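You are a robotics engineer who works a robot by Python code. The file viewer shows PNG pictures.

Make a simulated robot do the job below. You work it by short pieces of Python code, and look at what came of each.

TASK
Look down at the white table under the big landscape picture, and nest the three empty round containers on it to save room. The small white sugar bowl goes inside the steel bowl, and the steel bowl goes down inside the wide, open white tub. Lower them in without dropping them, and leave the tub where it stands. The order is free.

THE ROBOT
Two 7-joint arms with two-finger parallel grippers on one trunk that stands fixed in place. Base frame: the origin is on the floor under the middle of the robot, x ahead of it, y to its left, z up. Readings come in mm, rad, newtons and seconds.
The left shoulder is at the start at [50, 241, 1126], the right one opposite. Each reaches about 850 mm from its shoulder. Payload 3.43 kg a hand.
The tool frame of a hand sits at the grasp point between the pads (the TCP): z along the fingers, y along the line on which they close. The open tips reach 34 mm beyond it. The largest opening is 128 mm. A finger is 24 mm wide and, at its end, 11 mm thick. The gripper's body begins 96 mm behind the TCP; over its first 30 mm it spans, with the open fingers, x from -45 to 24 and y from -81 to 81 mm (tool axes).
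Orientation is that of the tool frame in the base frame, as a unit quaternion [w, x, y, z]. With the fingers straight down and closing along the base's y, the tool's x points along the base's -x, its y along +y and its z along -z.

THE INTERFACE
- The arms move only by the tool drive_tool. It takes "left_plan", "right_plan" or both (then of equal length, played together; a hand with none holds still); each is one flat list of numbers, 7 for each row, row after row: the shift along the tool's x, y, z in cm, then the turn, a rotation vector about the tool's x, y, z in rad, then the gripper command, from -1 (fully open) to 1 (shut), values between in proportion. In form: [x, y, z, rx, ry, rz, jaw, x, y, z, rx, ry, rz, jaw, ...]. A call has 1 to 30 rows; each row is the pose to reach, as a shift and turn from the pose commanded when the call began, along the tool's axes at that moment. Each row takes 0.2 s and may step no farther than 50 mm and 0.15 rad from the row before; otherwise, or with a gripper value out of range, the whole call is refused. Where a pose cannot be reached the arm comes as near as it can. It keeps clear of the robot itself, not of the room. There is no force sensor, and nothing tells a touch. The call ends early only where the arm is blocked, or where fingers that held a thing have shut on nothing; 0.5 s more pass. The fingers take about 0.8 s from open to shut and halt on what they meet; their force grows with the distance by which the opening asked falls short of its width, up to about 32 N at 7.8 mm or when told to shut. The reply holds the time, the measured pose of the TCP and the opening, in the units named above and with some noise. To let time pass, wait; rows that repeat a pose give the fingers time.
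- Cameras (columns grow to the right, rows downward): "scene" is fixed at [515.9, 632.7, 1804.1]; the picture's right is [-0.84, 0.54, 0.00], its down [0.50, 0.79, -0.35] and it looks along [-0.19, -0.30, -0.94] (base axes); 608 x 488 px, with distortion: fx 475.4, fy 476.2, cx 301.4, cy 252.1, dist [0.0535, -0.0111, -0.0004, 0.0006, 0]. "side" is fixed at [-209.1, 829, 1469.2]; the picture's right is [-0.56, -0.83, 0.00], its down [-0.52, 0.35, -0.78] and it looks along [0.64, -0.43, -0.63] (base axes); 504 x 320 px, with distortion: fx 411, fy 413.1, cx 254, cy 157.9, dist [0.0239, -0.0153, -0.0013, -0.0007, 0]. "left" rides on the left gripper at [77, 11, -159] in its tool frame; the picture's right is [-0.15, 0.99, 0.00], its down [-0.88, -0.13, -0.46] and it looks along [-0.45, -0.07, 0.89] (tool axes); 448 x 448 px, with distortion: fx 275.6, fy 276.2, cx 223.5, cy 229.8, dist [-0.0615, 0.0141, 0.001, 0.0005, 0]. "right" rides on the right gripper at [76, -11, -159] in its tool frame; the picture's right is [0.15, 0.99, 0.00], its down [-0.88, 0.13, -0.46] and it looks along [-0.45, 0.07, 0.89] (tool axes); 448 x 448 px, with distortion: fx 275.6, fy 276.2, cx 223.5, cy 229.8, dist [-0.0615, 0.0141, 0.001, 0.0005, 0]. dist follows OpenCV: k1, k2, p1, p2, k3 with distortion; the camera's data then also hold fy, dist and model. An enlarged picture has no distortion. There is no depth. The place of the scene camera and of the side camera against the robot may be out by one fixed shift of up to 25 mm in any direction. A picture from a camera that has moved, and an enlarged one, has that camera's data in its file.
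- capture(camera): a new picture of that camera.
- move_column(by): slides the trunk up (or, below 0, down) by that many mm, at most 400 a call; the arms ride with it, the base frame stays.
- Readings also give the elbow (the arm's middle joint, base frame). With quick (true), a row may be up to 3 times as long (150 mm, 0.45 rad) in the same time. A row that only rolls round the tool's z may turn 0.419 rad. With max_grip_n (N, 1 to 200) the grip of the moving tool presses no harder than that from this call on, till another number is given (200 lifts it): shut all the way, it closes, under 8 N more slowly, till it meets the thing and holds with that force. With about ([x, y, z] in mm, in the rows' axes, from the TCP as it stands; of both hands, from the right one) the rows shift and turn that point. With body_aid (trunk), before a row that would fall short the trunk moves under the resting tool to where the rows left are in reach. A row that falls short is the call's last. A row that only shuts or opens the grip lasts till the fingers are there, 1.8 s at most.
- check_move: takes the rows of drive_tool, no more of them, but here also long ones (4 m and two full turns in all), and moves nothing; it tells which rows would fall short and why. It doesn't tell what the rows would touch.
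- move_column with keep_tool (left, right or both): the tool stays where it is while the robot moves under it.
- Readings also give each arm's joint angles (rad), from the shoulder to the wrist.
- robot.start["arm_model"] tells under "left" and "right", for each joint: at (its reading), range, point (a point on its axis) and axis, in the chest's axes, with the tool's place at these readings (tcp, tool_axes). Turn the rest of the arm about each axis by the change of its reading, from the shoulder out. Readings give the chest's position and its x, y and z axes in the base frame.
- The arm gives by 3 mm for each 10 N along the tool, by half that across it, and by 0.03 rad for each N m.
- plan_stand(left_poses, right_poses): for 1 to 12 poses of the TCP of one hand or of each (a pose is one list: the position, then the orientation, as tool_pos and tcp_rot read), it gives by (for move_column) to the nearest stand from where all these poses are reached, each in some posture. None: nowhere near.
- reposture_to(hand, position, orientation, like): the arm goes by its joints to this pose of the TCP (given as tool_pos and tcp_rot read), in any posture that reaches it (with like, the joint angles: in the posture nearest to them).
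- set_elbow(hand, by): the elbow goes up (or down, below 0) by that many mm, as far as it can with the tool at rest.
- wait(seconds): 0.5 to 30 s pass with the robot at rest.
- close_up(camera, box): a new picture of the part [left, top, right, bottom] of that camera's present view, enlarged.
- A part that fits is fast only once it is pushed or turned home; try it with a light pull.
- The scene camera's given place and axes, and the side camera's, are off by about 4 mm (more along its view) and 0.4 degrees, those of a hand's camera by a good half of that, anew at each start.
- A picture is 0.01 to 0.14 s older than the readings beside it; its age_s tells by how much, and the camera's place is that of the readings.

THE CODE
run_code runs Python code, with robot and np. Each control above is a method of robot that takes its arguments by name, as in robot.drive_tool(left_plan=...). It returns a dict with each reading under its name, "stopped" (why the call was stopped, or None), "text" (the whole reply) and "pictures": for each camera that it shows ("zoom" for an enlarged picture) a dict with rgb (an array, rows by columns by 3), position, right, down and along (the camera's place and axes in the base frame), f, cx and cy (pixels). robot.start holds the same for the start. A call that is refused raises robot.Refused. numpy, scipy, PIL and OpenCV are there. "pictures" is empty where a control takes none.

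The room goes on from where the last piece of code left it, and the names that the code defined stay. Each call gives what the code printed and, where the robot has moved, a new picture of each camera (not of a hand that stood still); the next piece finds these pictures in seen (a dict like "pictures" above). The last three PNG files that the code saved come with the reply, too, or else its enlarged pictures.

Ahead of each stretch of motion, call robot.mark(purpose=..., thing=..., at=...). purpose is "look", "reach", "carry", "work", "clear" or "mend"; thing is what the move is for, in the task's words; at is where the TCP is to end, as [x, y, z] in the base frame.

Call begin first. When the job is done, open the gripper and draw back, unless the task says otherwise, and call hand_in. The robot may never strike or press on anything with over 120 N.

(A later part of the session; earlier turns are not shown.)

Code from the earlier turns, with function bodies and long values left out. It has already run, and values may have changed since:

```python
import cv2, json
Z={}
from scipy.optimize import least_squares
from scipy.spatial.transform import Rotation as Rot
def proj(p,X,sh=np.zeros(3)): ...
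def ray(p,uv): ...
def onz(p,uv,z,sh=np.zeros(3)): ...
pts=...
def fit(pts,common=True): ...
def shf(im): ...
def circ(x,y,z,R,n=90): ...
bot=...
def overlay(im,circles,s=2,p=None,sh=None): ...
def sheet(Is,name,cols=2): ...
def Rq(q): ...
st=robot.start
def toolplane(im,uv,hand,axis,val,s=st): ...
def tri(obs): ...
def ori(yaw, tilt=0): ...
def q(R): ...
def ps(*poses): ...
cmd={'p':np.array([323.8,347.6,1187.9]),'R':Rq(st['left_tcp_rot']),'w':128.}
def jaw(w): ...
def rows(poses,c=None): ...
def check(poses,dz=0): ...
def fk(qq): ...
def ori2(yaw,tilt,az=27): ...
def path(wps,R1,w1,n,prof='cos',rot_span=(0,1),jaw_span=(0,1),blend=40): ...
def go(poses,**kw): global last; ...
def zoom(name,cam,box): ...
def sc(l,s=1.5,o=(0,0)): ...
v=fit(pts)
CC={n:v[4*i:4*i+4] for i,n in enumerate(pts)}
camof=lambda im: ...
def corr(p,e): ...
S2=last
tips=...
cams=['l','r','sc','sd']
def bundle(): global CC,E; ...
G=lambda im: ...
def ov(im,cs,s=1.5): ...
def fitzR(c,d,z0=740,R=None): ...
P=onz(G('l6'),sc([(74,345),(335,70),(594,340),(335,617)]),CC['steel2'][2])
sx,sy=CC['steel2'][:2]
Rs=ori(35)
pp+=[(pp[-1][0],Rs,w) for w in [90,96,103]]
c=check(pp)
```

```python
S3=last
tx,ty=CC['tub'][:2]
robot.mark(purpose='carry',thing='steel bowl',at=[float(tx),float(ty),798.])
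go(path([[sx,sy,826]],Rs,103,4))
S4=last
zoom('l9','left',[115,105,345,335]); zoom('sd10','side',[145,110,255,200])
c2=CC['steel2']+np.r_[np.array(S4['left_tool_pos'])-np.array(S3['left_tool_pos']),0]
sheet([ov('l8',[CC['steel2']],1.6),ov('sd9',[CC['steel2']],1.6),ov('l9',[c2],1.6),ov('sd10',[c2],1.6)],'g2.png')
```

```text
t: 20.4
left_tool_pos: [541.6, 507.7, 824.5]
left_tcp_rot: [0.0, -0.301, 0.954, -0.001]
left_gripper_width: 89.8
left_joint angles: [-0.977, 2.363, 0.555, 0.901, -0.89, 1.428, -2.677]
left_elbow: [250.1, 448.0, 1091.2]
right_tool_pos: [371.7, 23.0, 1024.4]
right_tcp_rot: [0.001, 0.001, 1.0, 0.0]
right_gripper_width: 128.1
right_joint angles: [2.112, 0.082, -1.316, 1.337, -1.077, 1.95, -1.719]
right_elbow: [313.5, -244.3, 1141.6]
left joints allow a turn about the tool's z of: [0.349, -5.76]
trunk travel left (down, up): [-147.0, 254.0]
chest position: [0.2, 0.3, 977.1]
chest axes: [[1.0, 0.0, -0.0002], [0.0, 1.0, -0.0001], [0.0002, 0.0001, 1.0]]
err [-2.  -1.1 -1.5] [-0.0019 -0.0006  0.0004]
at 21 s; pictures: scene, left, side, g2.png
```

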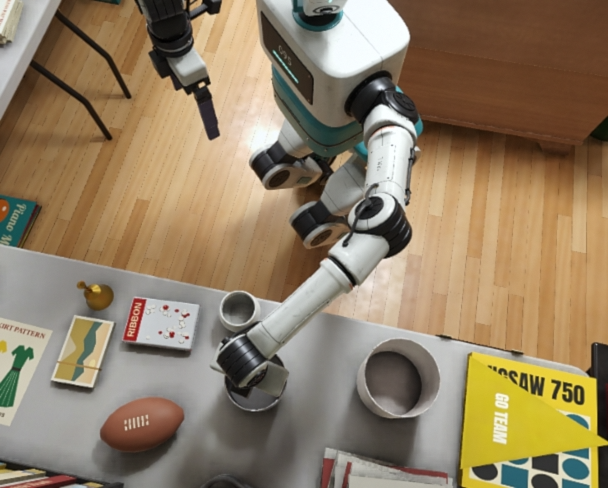

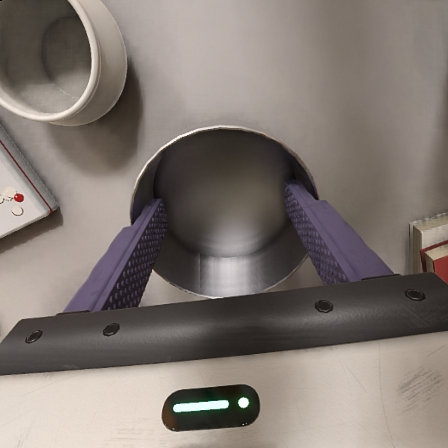

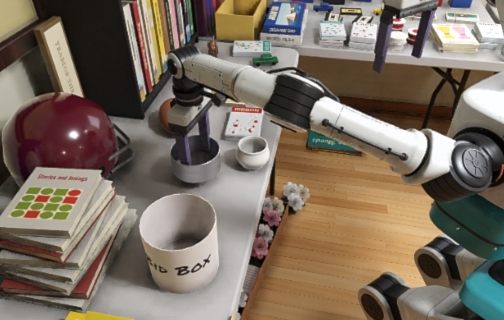

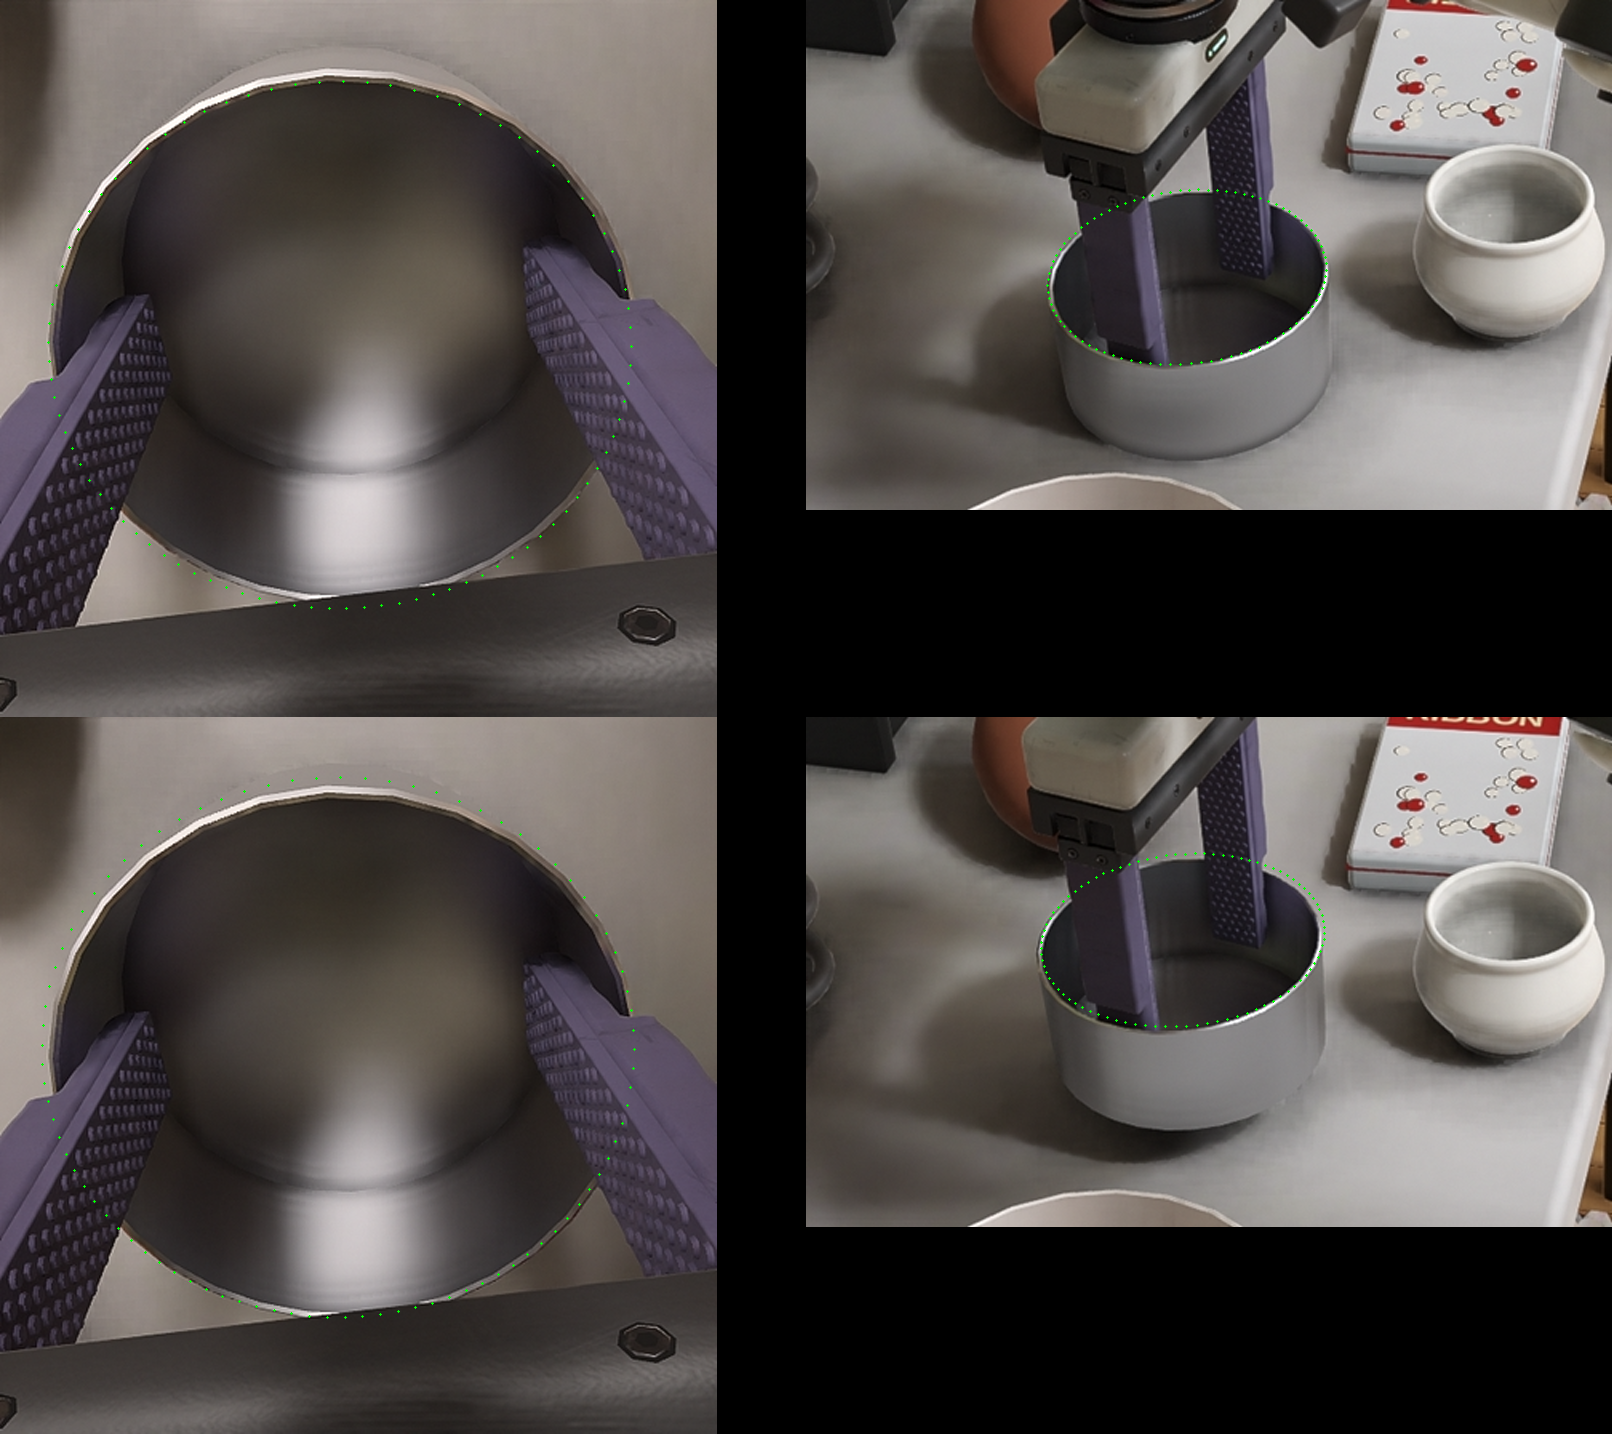

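View /workdir/runs/start0/g2.png

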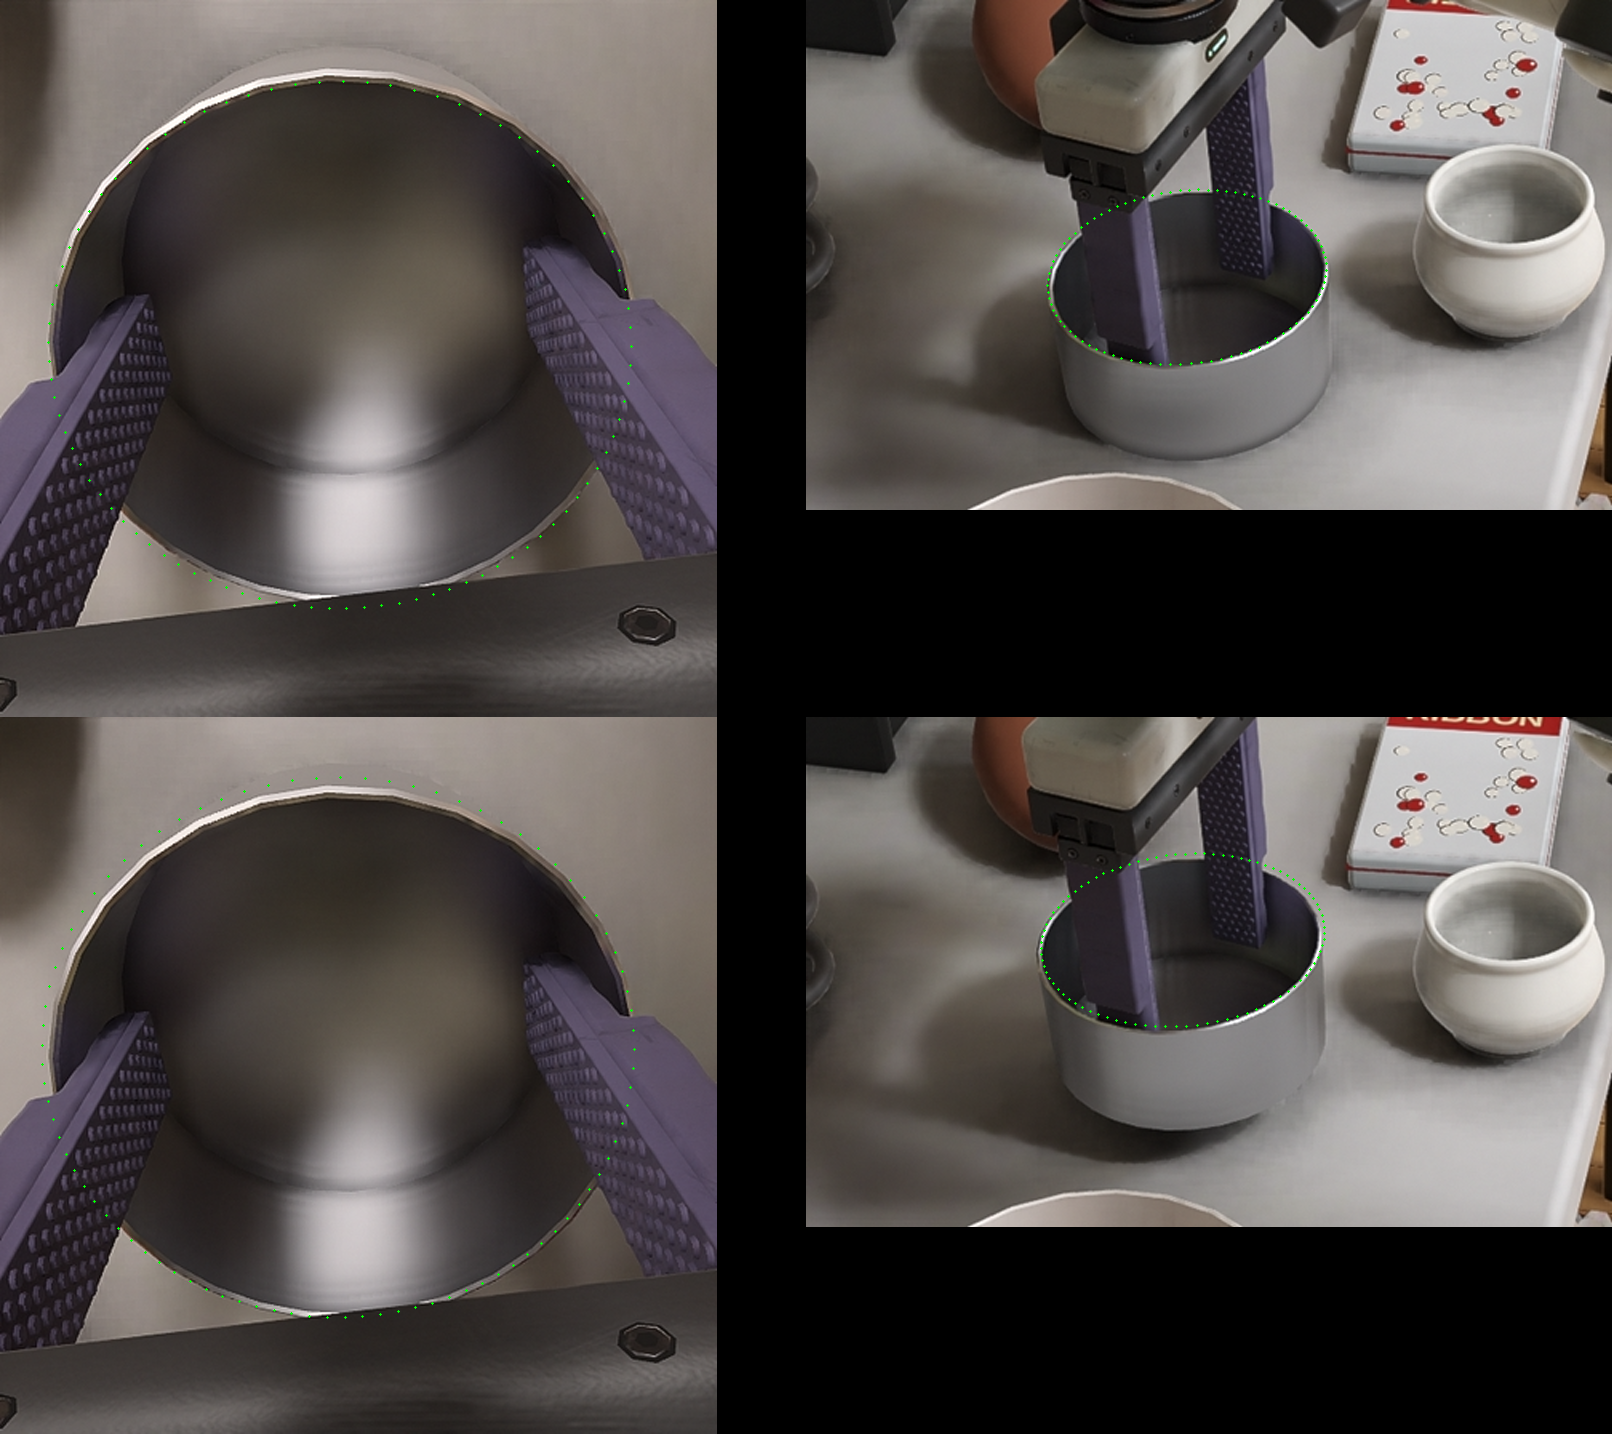

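```python
for s,im in [(S2,'l6'),(S2,'l7'),(S3,'l8'),(S4,'l9')]:
    R=Rq(s['left_tcp_rot']); print(im,Z[im]['position'],s['left_tool_pos'],R.inv().apply(Z[im]['position']-np.array(s['left_tool_pos'])).round(1),R.inv().apply(Z[im]['along']).round(4),(fk(s['left_joint angles'])[0]+s['chest position']).round(1))
for i in range(4): print(robot.capture(camera='left')['pictures']['left']['position'])
Rt=ori(45)
pp=path([[sx,sy,962],[tx+1,ty+.5,962]],Rt,103,18,blend=95)
for p,R,w in pp: print(p.round(0),round(np.hypot(p[0]-tx,p[1]-ty)),end='; ')
print(check(pp+[([tx,ty,797],Rt,103)]))
print('books',onz(corr(Z['sc3'],E['sc']),[(325,384),(545,427),(305,486)],790).round(0),onz(corr(Z['sc3'],E['sc']),[(345,392),(366,433),(545,450)],905).round(0))
```

```text
l6 [ 503.6  480.8 1022.1] [587.9, 518.1, 870.0] [  76.9   13.1 -159.8] [-0.4518 -0.0647  0.8898] [587.3 519.4 869.8]
l7 [ 503.6  480.8 1022.1] [587.9, 518.1, 870.0] [  76.9   13.1 -159.8] [-0.4518 -0.0647  0.8898] [587.3 519.4 869.8]
l8 [471.1 473.9 955. ] [542.0, 508.3, 794.3] [  77.9   12.2 -160.7] [-0.4511 -0.0672  0.89  ] [541.7 508.8 794.7]
l9 [473.9 475.3 984. ] [541.6, 507.7, 824.5] [  74.1   12.  -159.5] [-0.4508 -0.0668  0.8902] [542.2 509.3 824.3]
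[471.5 474.1 983.9]
[471.5 474.1 983.9]
[471.6 474.  983.9]
[471.6 474.  983.9]
[544. 509. 829.] 279; [544. 509. 837.] 279; [544. 509. 851.] 279; [544. 509. 870.] 279; [542. 510. 894.] 277; [535. 515. 919.] 269; [520. 525. 943.] 251; [496. 540. 957.] 223; [469. 558. 962.] 190; [441. 576. 962.] 157; [415. 593. 962.] 125; [390. 610. 962.] 95; [367. 625. 962.] 68; [348. 638. 962.] 45; [332. 648. 962.] 26; [320. 656. 962.] 12; [313. 660. 962.] 4; [311. 662. 962.] 1; every row is in reach
books [[493. 690. 790.]
 [325. 847. 790.]
 [563. 758. 790.]] [[485. 700. 905.]
 [488. 739. 905.]
 [359. 838. 905.]]
at 23 s; pictures: scene, side
```

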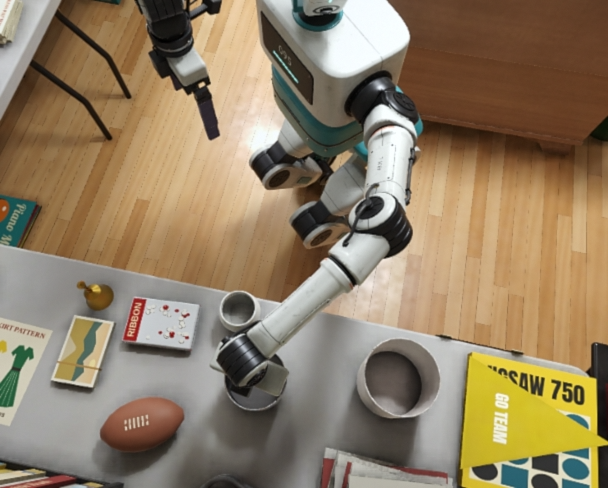

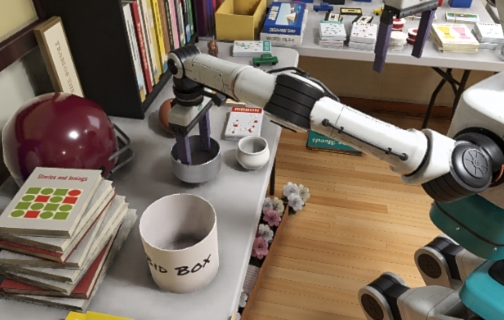

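```python
import time
cmd['p']=cmd['p']+[-1.8,-0.6,-1.6]
pp=path([[cmd['p'][0],cmd['p'][1],960],[tx,ty,952]],Rt,103,18,blend=95)
go(pp); S5=last
time.sleep(.7)
zoom('l10','left',[95,60,365,330]); zoom('sd11','side',[85,130,275,300]); zoom('sc11','scene',[335,315,465,445])
tp=np.array(S5['left_tool_pos'])
cs=[CC['tub'],[tp[0],tp[1],tp[2]+2.8,61],[tp[0],tp[1],tp[2]-52,59.5]]
sheet([ov('l10',cs,2),ov('sd11',cs,2),ov('sc11',cs,1.6)],'g3.png')
print(Z['l10']['position']-Rq(S5['left_tcp_rot']).apply([76.7,11.5,-159.3]))
```

```text
t: 29.3
left_tool_pos: [310.6, 659.9, 951.8]
left_tcp_rot: [-0.002, -0.381, 0.924, 0.001]
left_gripper_width: 89.9
left_joint angles: [0.094, 1.958, 0.052, 1.121, -1.279, 1.871, -2.773]
left_elbow: [62.2, 527.8, 1093.9]
right_tool_pos: [371.7, 23.0, 1024.5]
right_tcp_rot: [0.001, 0.001, 1.0, 0.0]
right_gripper_width: 128.1
right_joint angles: [2.114, 0.082, -1.314, 1.333, -1.077, 1.951, -1.721]
right_elbow: [314.8, -247.2, 1141.1]
left joints allow a turn about the tool's z of: [0.175, -6.109]
trunk travel left (down, up): [-147.0, 254.0]
chest position: [0.2, 0.4, 976.2]
chest axes: [[1.0, 0.0, -0.0001], [0.0, 1.0, -0.0002], [0.0001, 0.0002, 1.0]]
err [ 1.1 -1.5 -0.2] [ 0.0003  0.0045 -0.0032]
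[311.20273429 660.25498297 952.73749947]
at 30 s; pictures: scene, left, side
```

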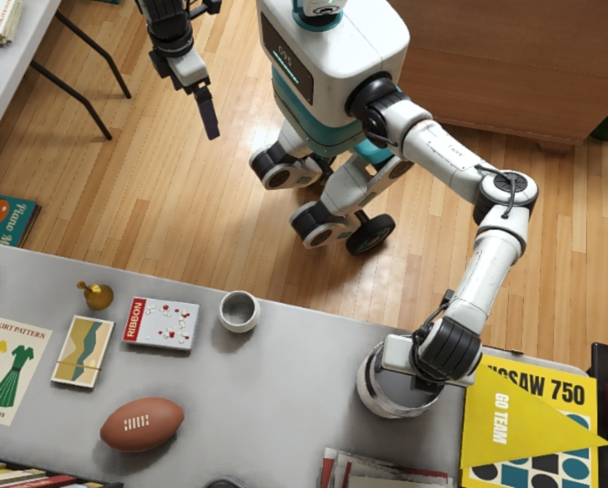

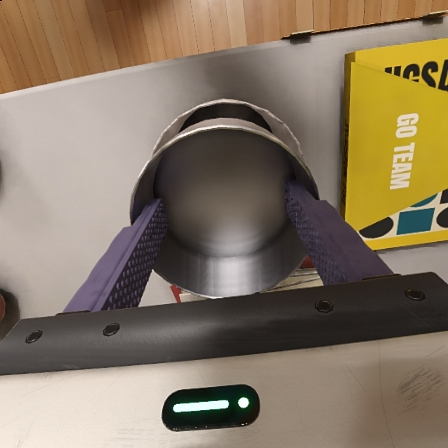

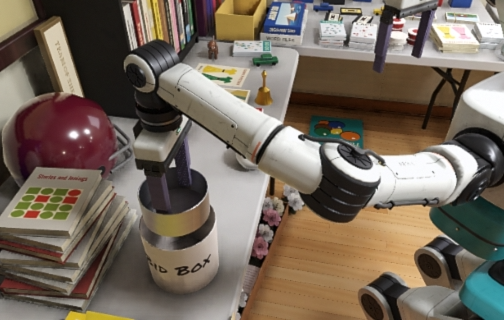

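View /workdir/runs/start0/g3.png

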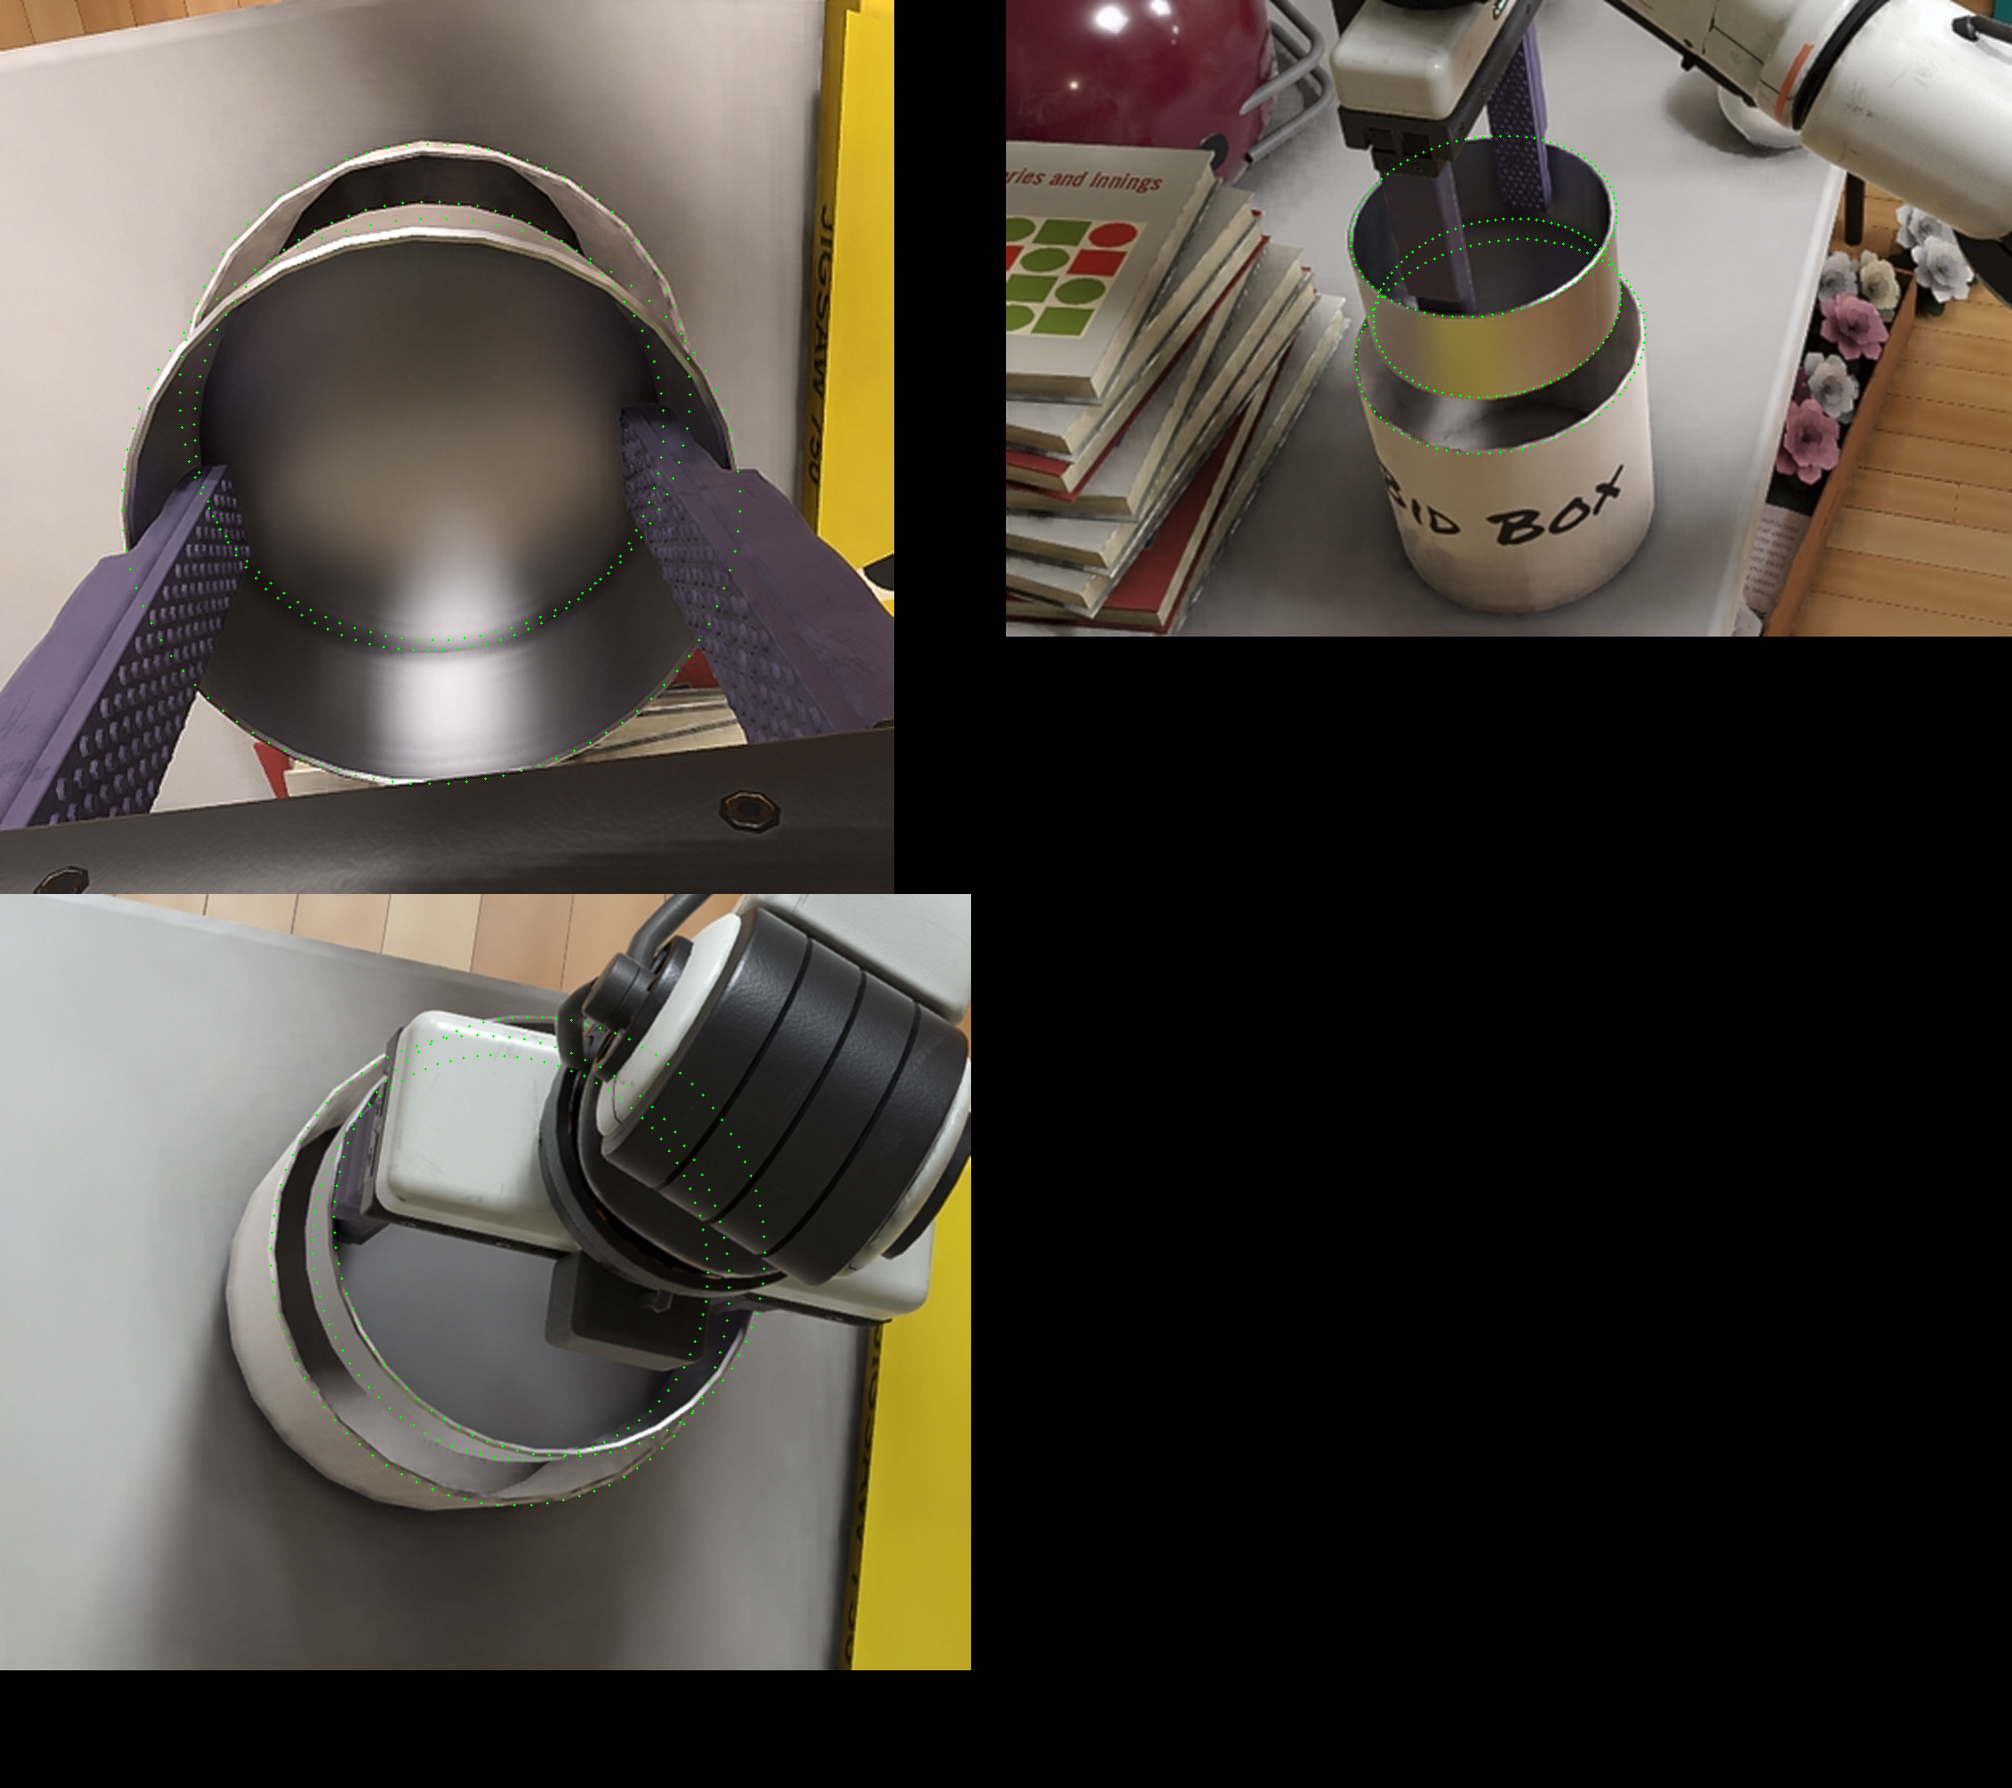

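```python
cmd['p']=np.array([310.8,660.0,952.0])
prof=lambda t: 1-(1-(1-np.cos(np.pi*t))/2)**1.25
pp=path([[tx,ty,935],[tx,ty,796.5]],Rt,103,16,prof=prof,blend=10)
go(pp); S6=last
time.sleep(.7)
zoom('l11','left',[40,0,420,380]); zoom('sd12','side',[85,130,275,300]); zoom('sc12','scene',[335,315,465,445])
tp=np.array(S6['left_tool_pos'])
cs=[CC['tub'],[tp[0],tp[1],tp[2]+2.8,61]]
sheet([ov('l11',cs,1.6),ov('sd12',cs,1.6),ov('sc12',cs,1.3)],'g4.png')
print(Z['l11']['position']-Rq(S6['left_tcp_rot']).apply([76.7,11.5,-159.3]))
```

```text
t: 36.0
left_tool_pos: [309.1, 661.6, 799.7]
left_tcp_rot: [0.001, -0.382, 0.924, -0.001]
left_gripper_width: 89.7
left_joint angles: [0.506, 1.822, -0.607, 1.368, -1.337, 1.531, -2.697]
left_elbow: [29.8, 545.5, 1041.0]
right_tool_pos: [371.5, 22.6, 1024.6]
right_tcp_rot: [0.001, 0.001, 1.0, 0.0]
right_gripper_width: 128.1
right_joint angles: [2.114, 0.082, -1.316, 1.335, -1.077, 1.95, -1.721]
right_elbow: [314.8, -247.2, 1141.1]
left joints allow a turn about the tool's z of: [0.175, -6.283]
trunk travel left (down, up): [-147.0, 254.0]
chest position: [0.0, 0.0, 976.7]
chest axes: [[1.0, 0.0, 0.0002], [0.0, 1.0, 0.0003], [-0.0002, -0.0003, 1.0]]
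err [-0.4  0.2  3.2] [-0.0011 -0.0026 -0.0014]
[309.2453089  661.64612755 800.61385193]
at 37 s; pictures: scene, left, side, g4.png
```

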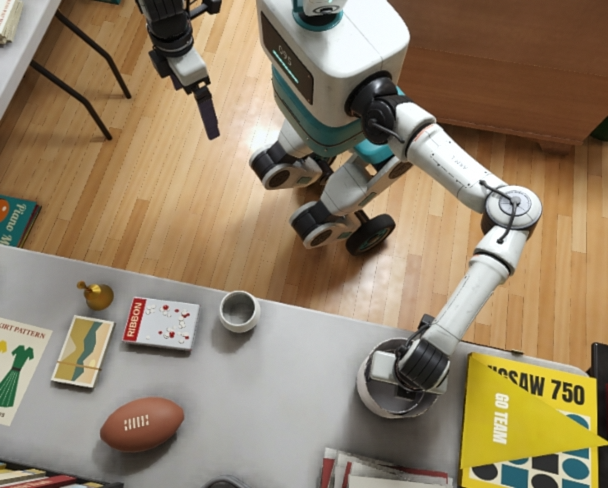

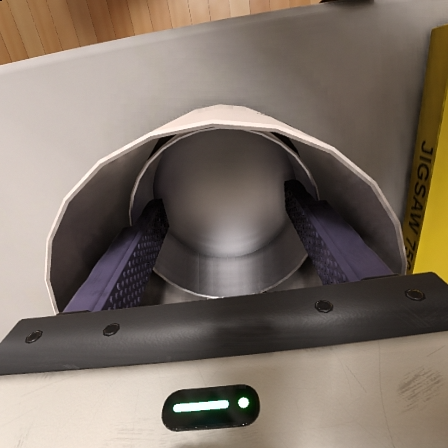

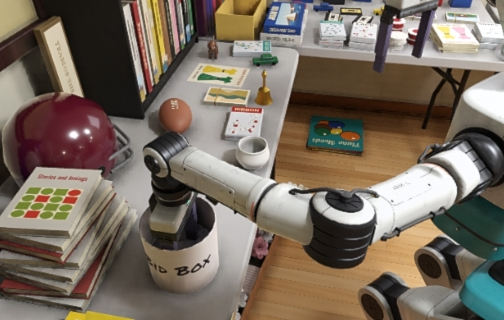

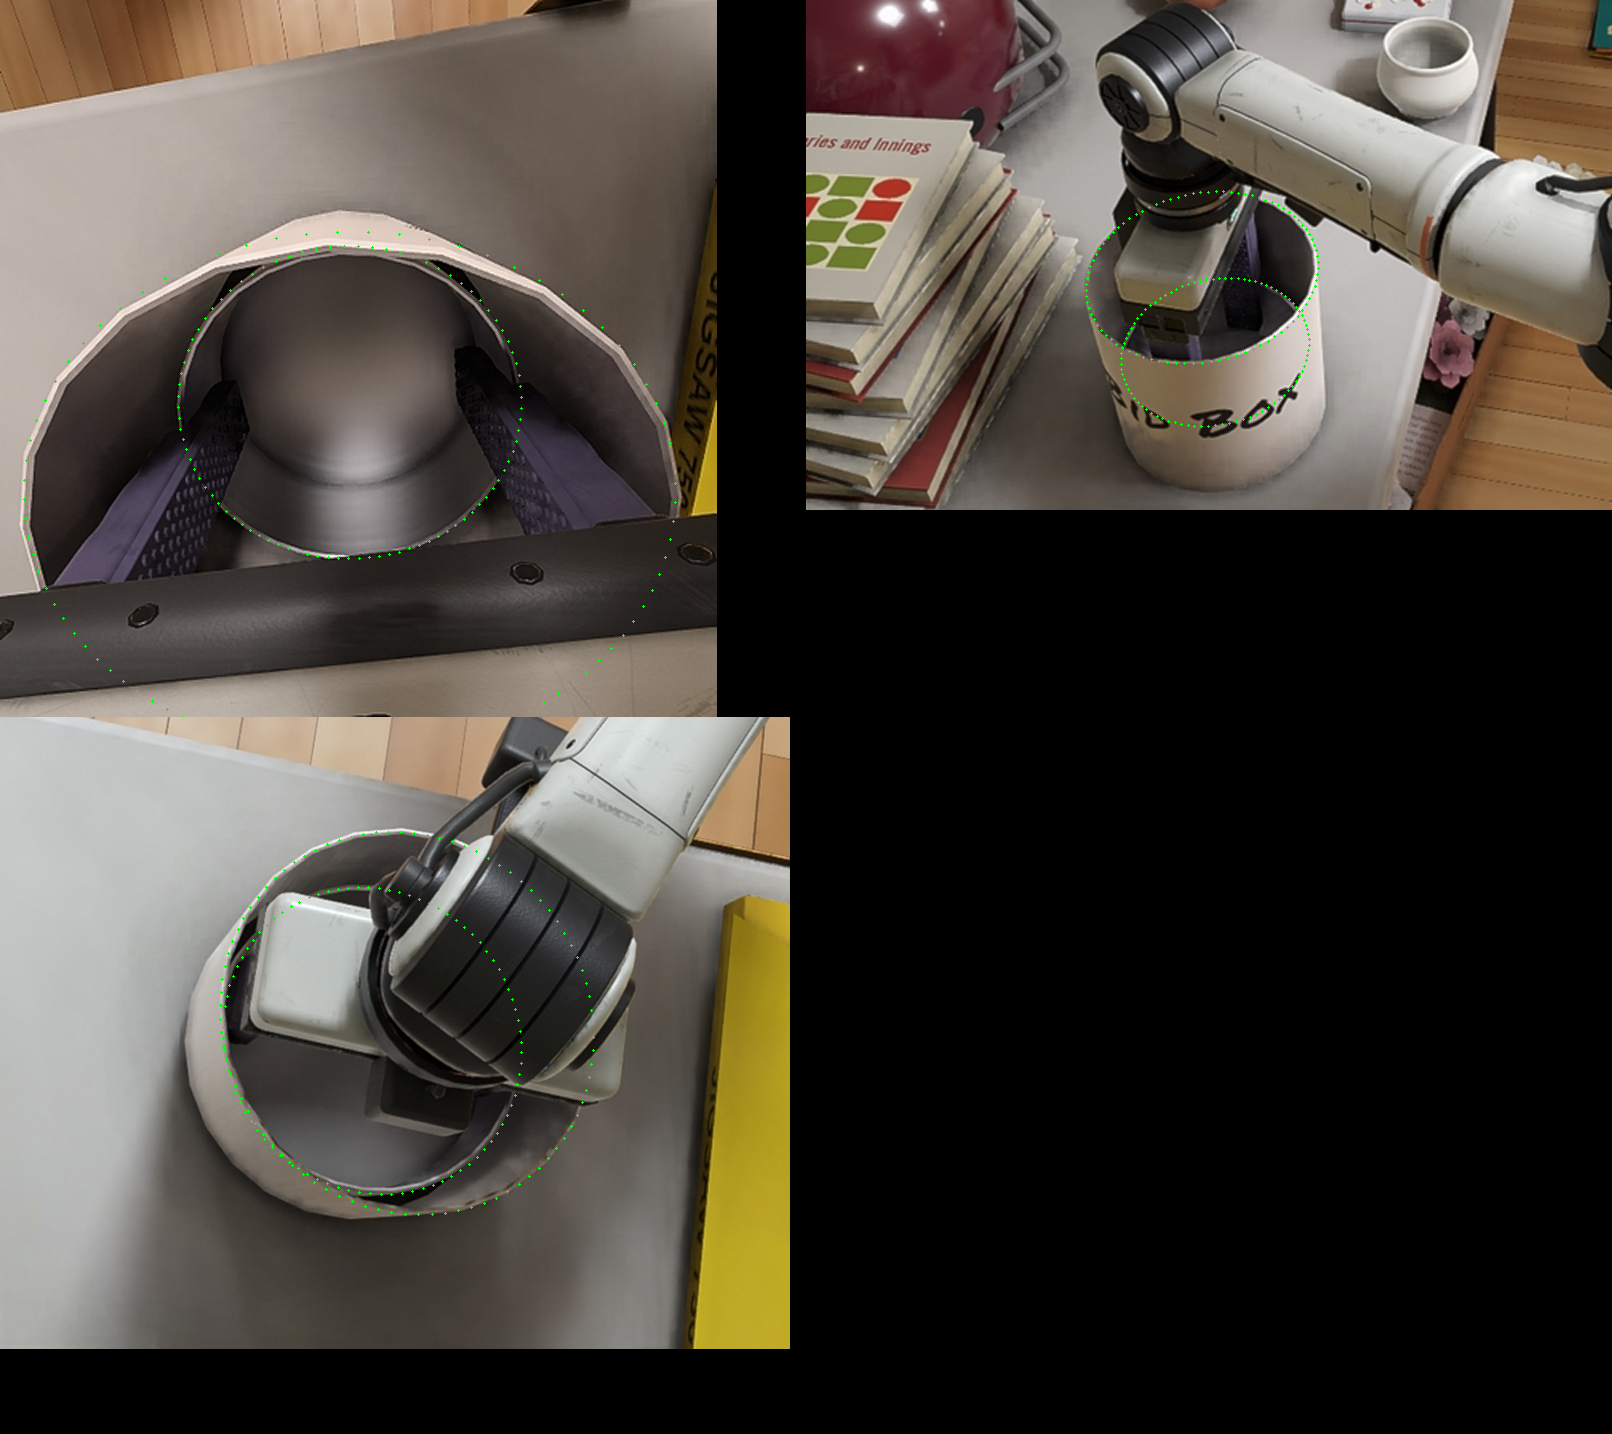

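View /workdir/runs/start0/g4.png

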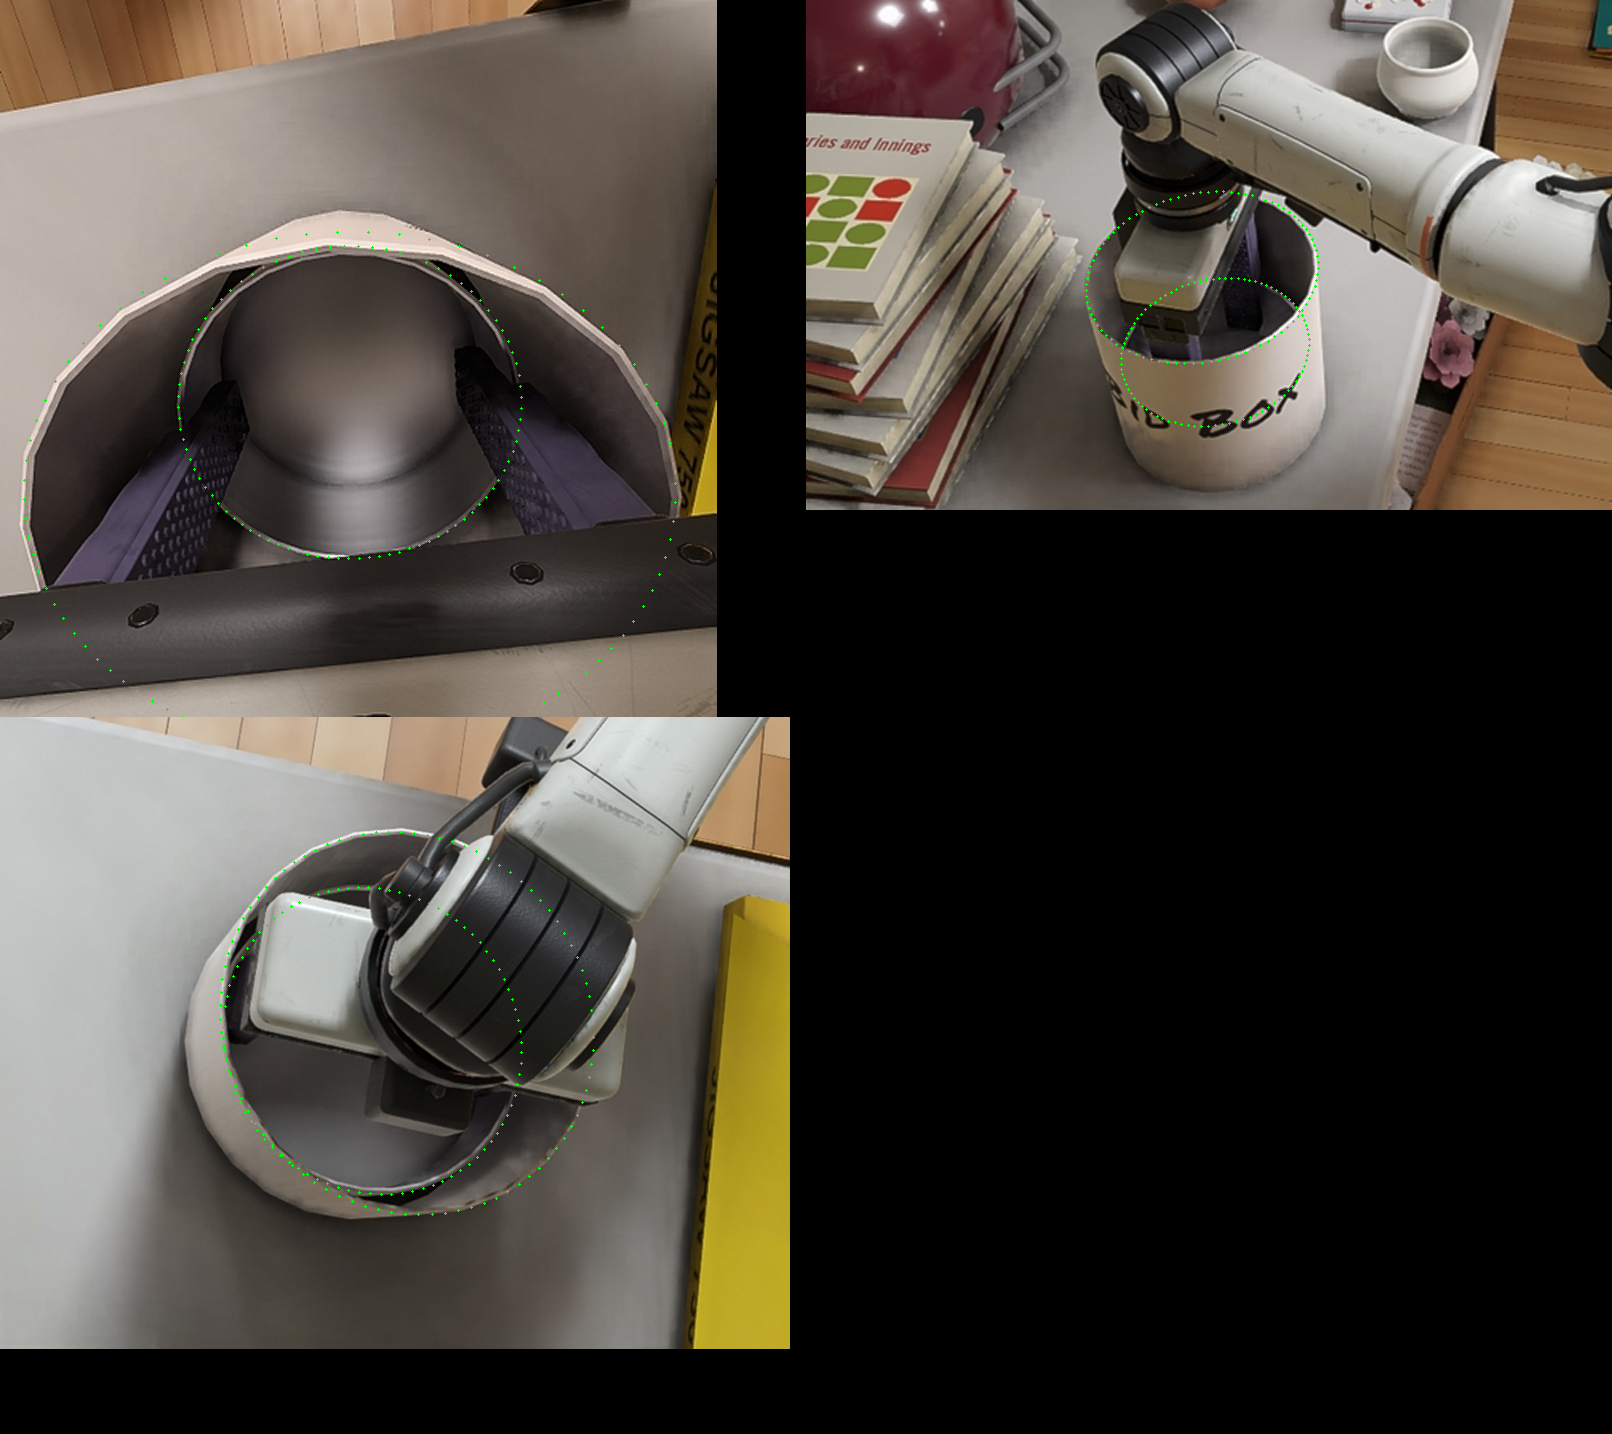

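```python
robot.mark(purpose='clear',thing='steel bowl',at=[float(tx),float(ty),930.])
pp=[(cmd['p'].copy(),Rt,72)]
cmd['w']=72
pp+=path([[tx,ty,930]],Rt,50,7)
r=go(pp); S7=r
if not r['stopped']:
    zoom('l12','left',[90,30,360,300])
    ux,uy=CC['sugar'][:2]; Ru=ori(25)
    robot.mark(purpose='reach',thing='small white sugar bowl',at=[float(ux),float(uy),809.])
    pp=path([[tx+45,ty-70,945],[ux-15,uy+23,925],[ux,uy,872]],Ru,20,15,blend=60)
    c=check(pp+[([ux,uy,809],Ru,20)]); print(c)
    if c.startswith('every'):
        go(pp); S8=last
        time.sleep(.7)
        zoom('l13','left',[145,100,315,270]); zoom('sd13','side',[195,105,310,180]); zoom('sc13','scene',[335,315,465,445])
        cs=[CC['sugar'],CC['tub'],[tx,ty,802.5,61]]
        sheet([ov('l13',cs,1.6),ov('sd13',cs,1.6),ov('sc13',cs,1.3),ov('l12',cs,1.6)],'g5.png')
```

```text
t: 39.9
left_tool_pos: [308.8, 661.3, 931.8]
left_tcp_rot: [-0.002, -0.382, 0.924, 0.001]
left_gripper_width: 50.4
left_joint angles: [0.155, 1.941, -0.045, 1.164, -1.274, 1.822, -2.763]
left_elbow: [51.7, 530.6, 1090.8]
right_tool_pos: [371.6, 22.9, 1024.5]
right_tcp_rot: [0.001, 0.001, 1.0, 0.0]
right_gripper_width: 128.1
right_joint angles: [2.114, 0.082, -1.316, 1.335, -1.077, 1.95, -1.721]
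right_elbow: [314.8, -247.2, 1141.1]
left joints allow a turn about the tool's z of: [0.175, -6.283]
trunk travel left (down, up): [-147.0, 254.0]
chest position: [0.2, 0.2, 976.7]
chest axes: [[1.0, 0.0, -0.0001], [0.0, 1.0, 0.0], [0.0001, 0.0, 1.0]]
err [-0.7 -0.1  1.8] [ 0.0003  0.0045 -0.0014]
every row is in reach
t: 43.3
left_tool_pos: [500.7, 366.4, 873.5]
left_tcp_rot: [0.0, -0.218, 0.976, 0.0]
left_gripper_width: 21.8
left_joint angles: [-0.695, 2.389, 0.595, 1.433, -0.934, 1.414, -2.381]
left_elbow: [213.3, 445.5, 1144.8]
right_tool_pos: [371.7, 22.9, 1024.4]
right_tcp_rot: [0.001, 0.001, 1.0, 0.0]
right_gripper_width: 128.1
right_joint angles: [2.114, 0.08, -1.314, 1.333, -1.077, 1.951, -1.721]
right_elbow: [314.8, -247.2, 1141.1]
left joints allow a turn about the tool's z of: [0.698, -5.411]
trunk travel left (down, up): [-147.0, 254.0]
chest position: [0.2, -0.0, 974.6]
chest axes: [[1.0, 0.0, -0.0001], [0.0, 1.0, 0.0], [0.0001, 0.0, 1.0]]
err [0.1 1.3 1.5] [0.     0.     0.0032]
at 43 s; pictures: scene, left, side, g5.png
```

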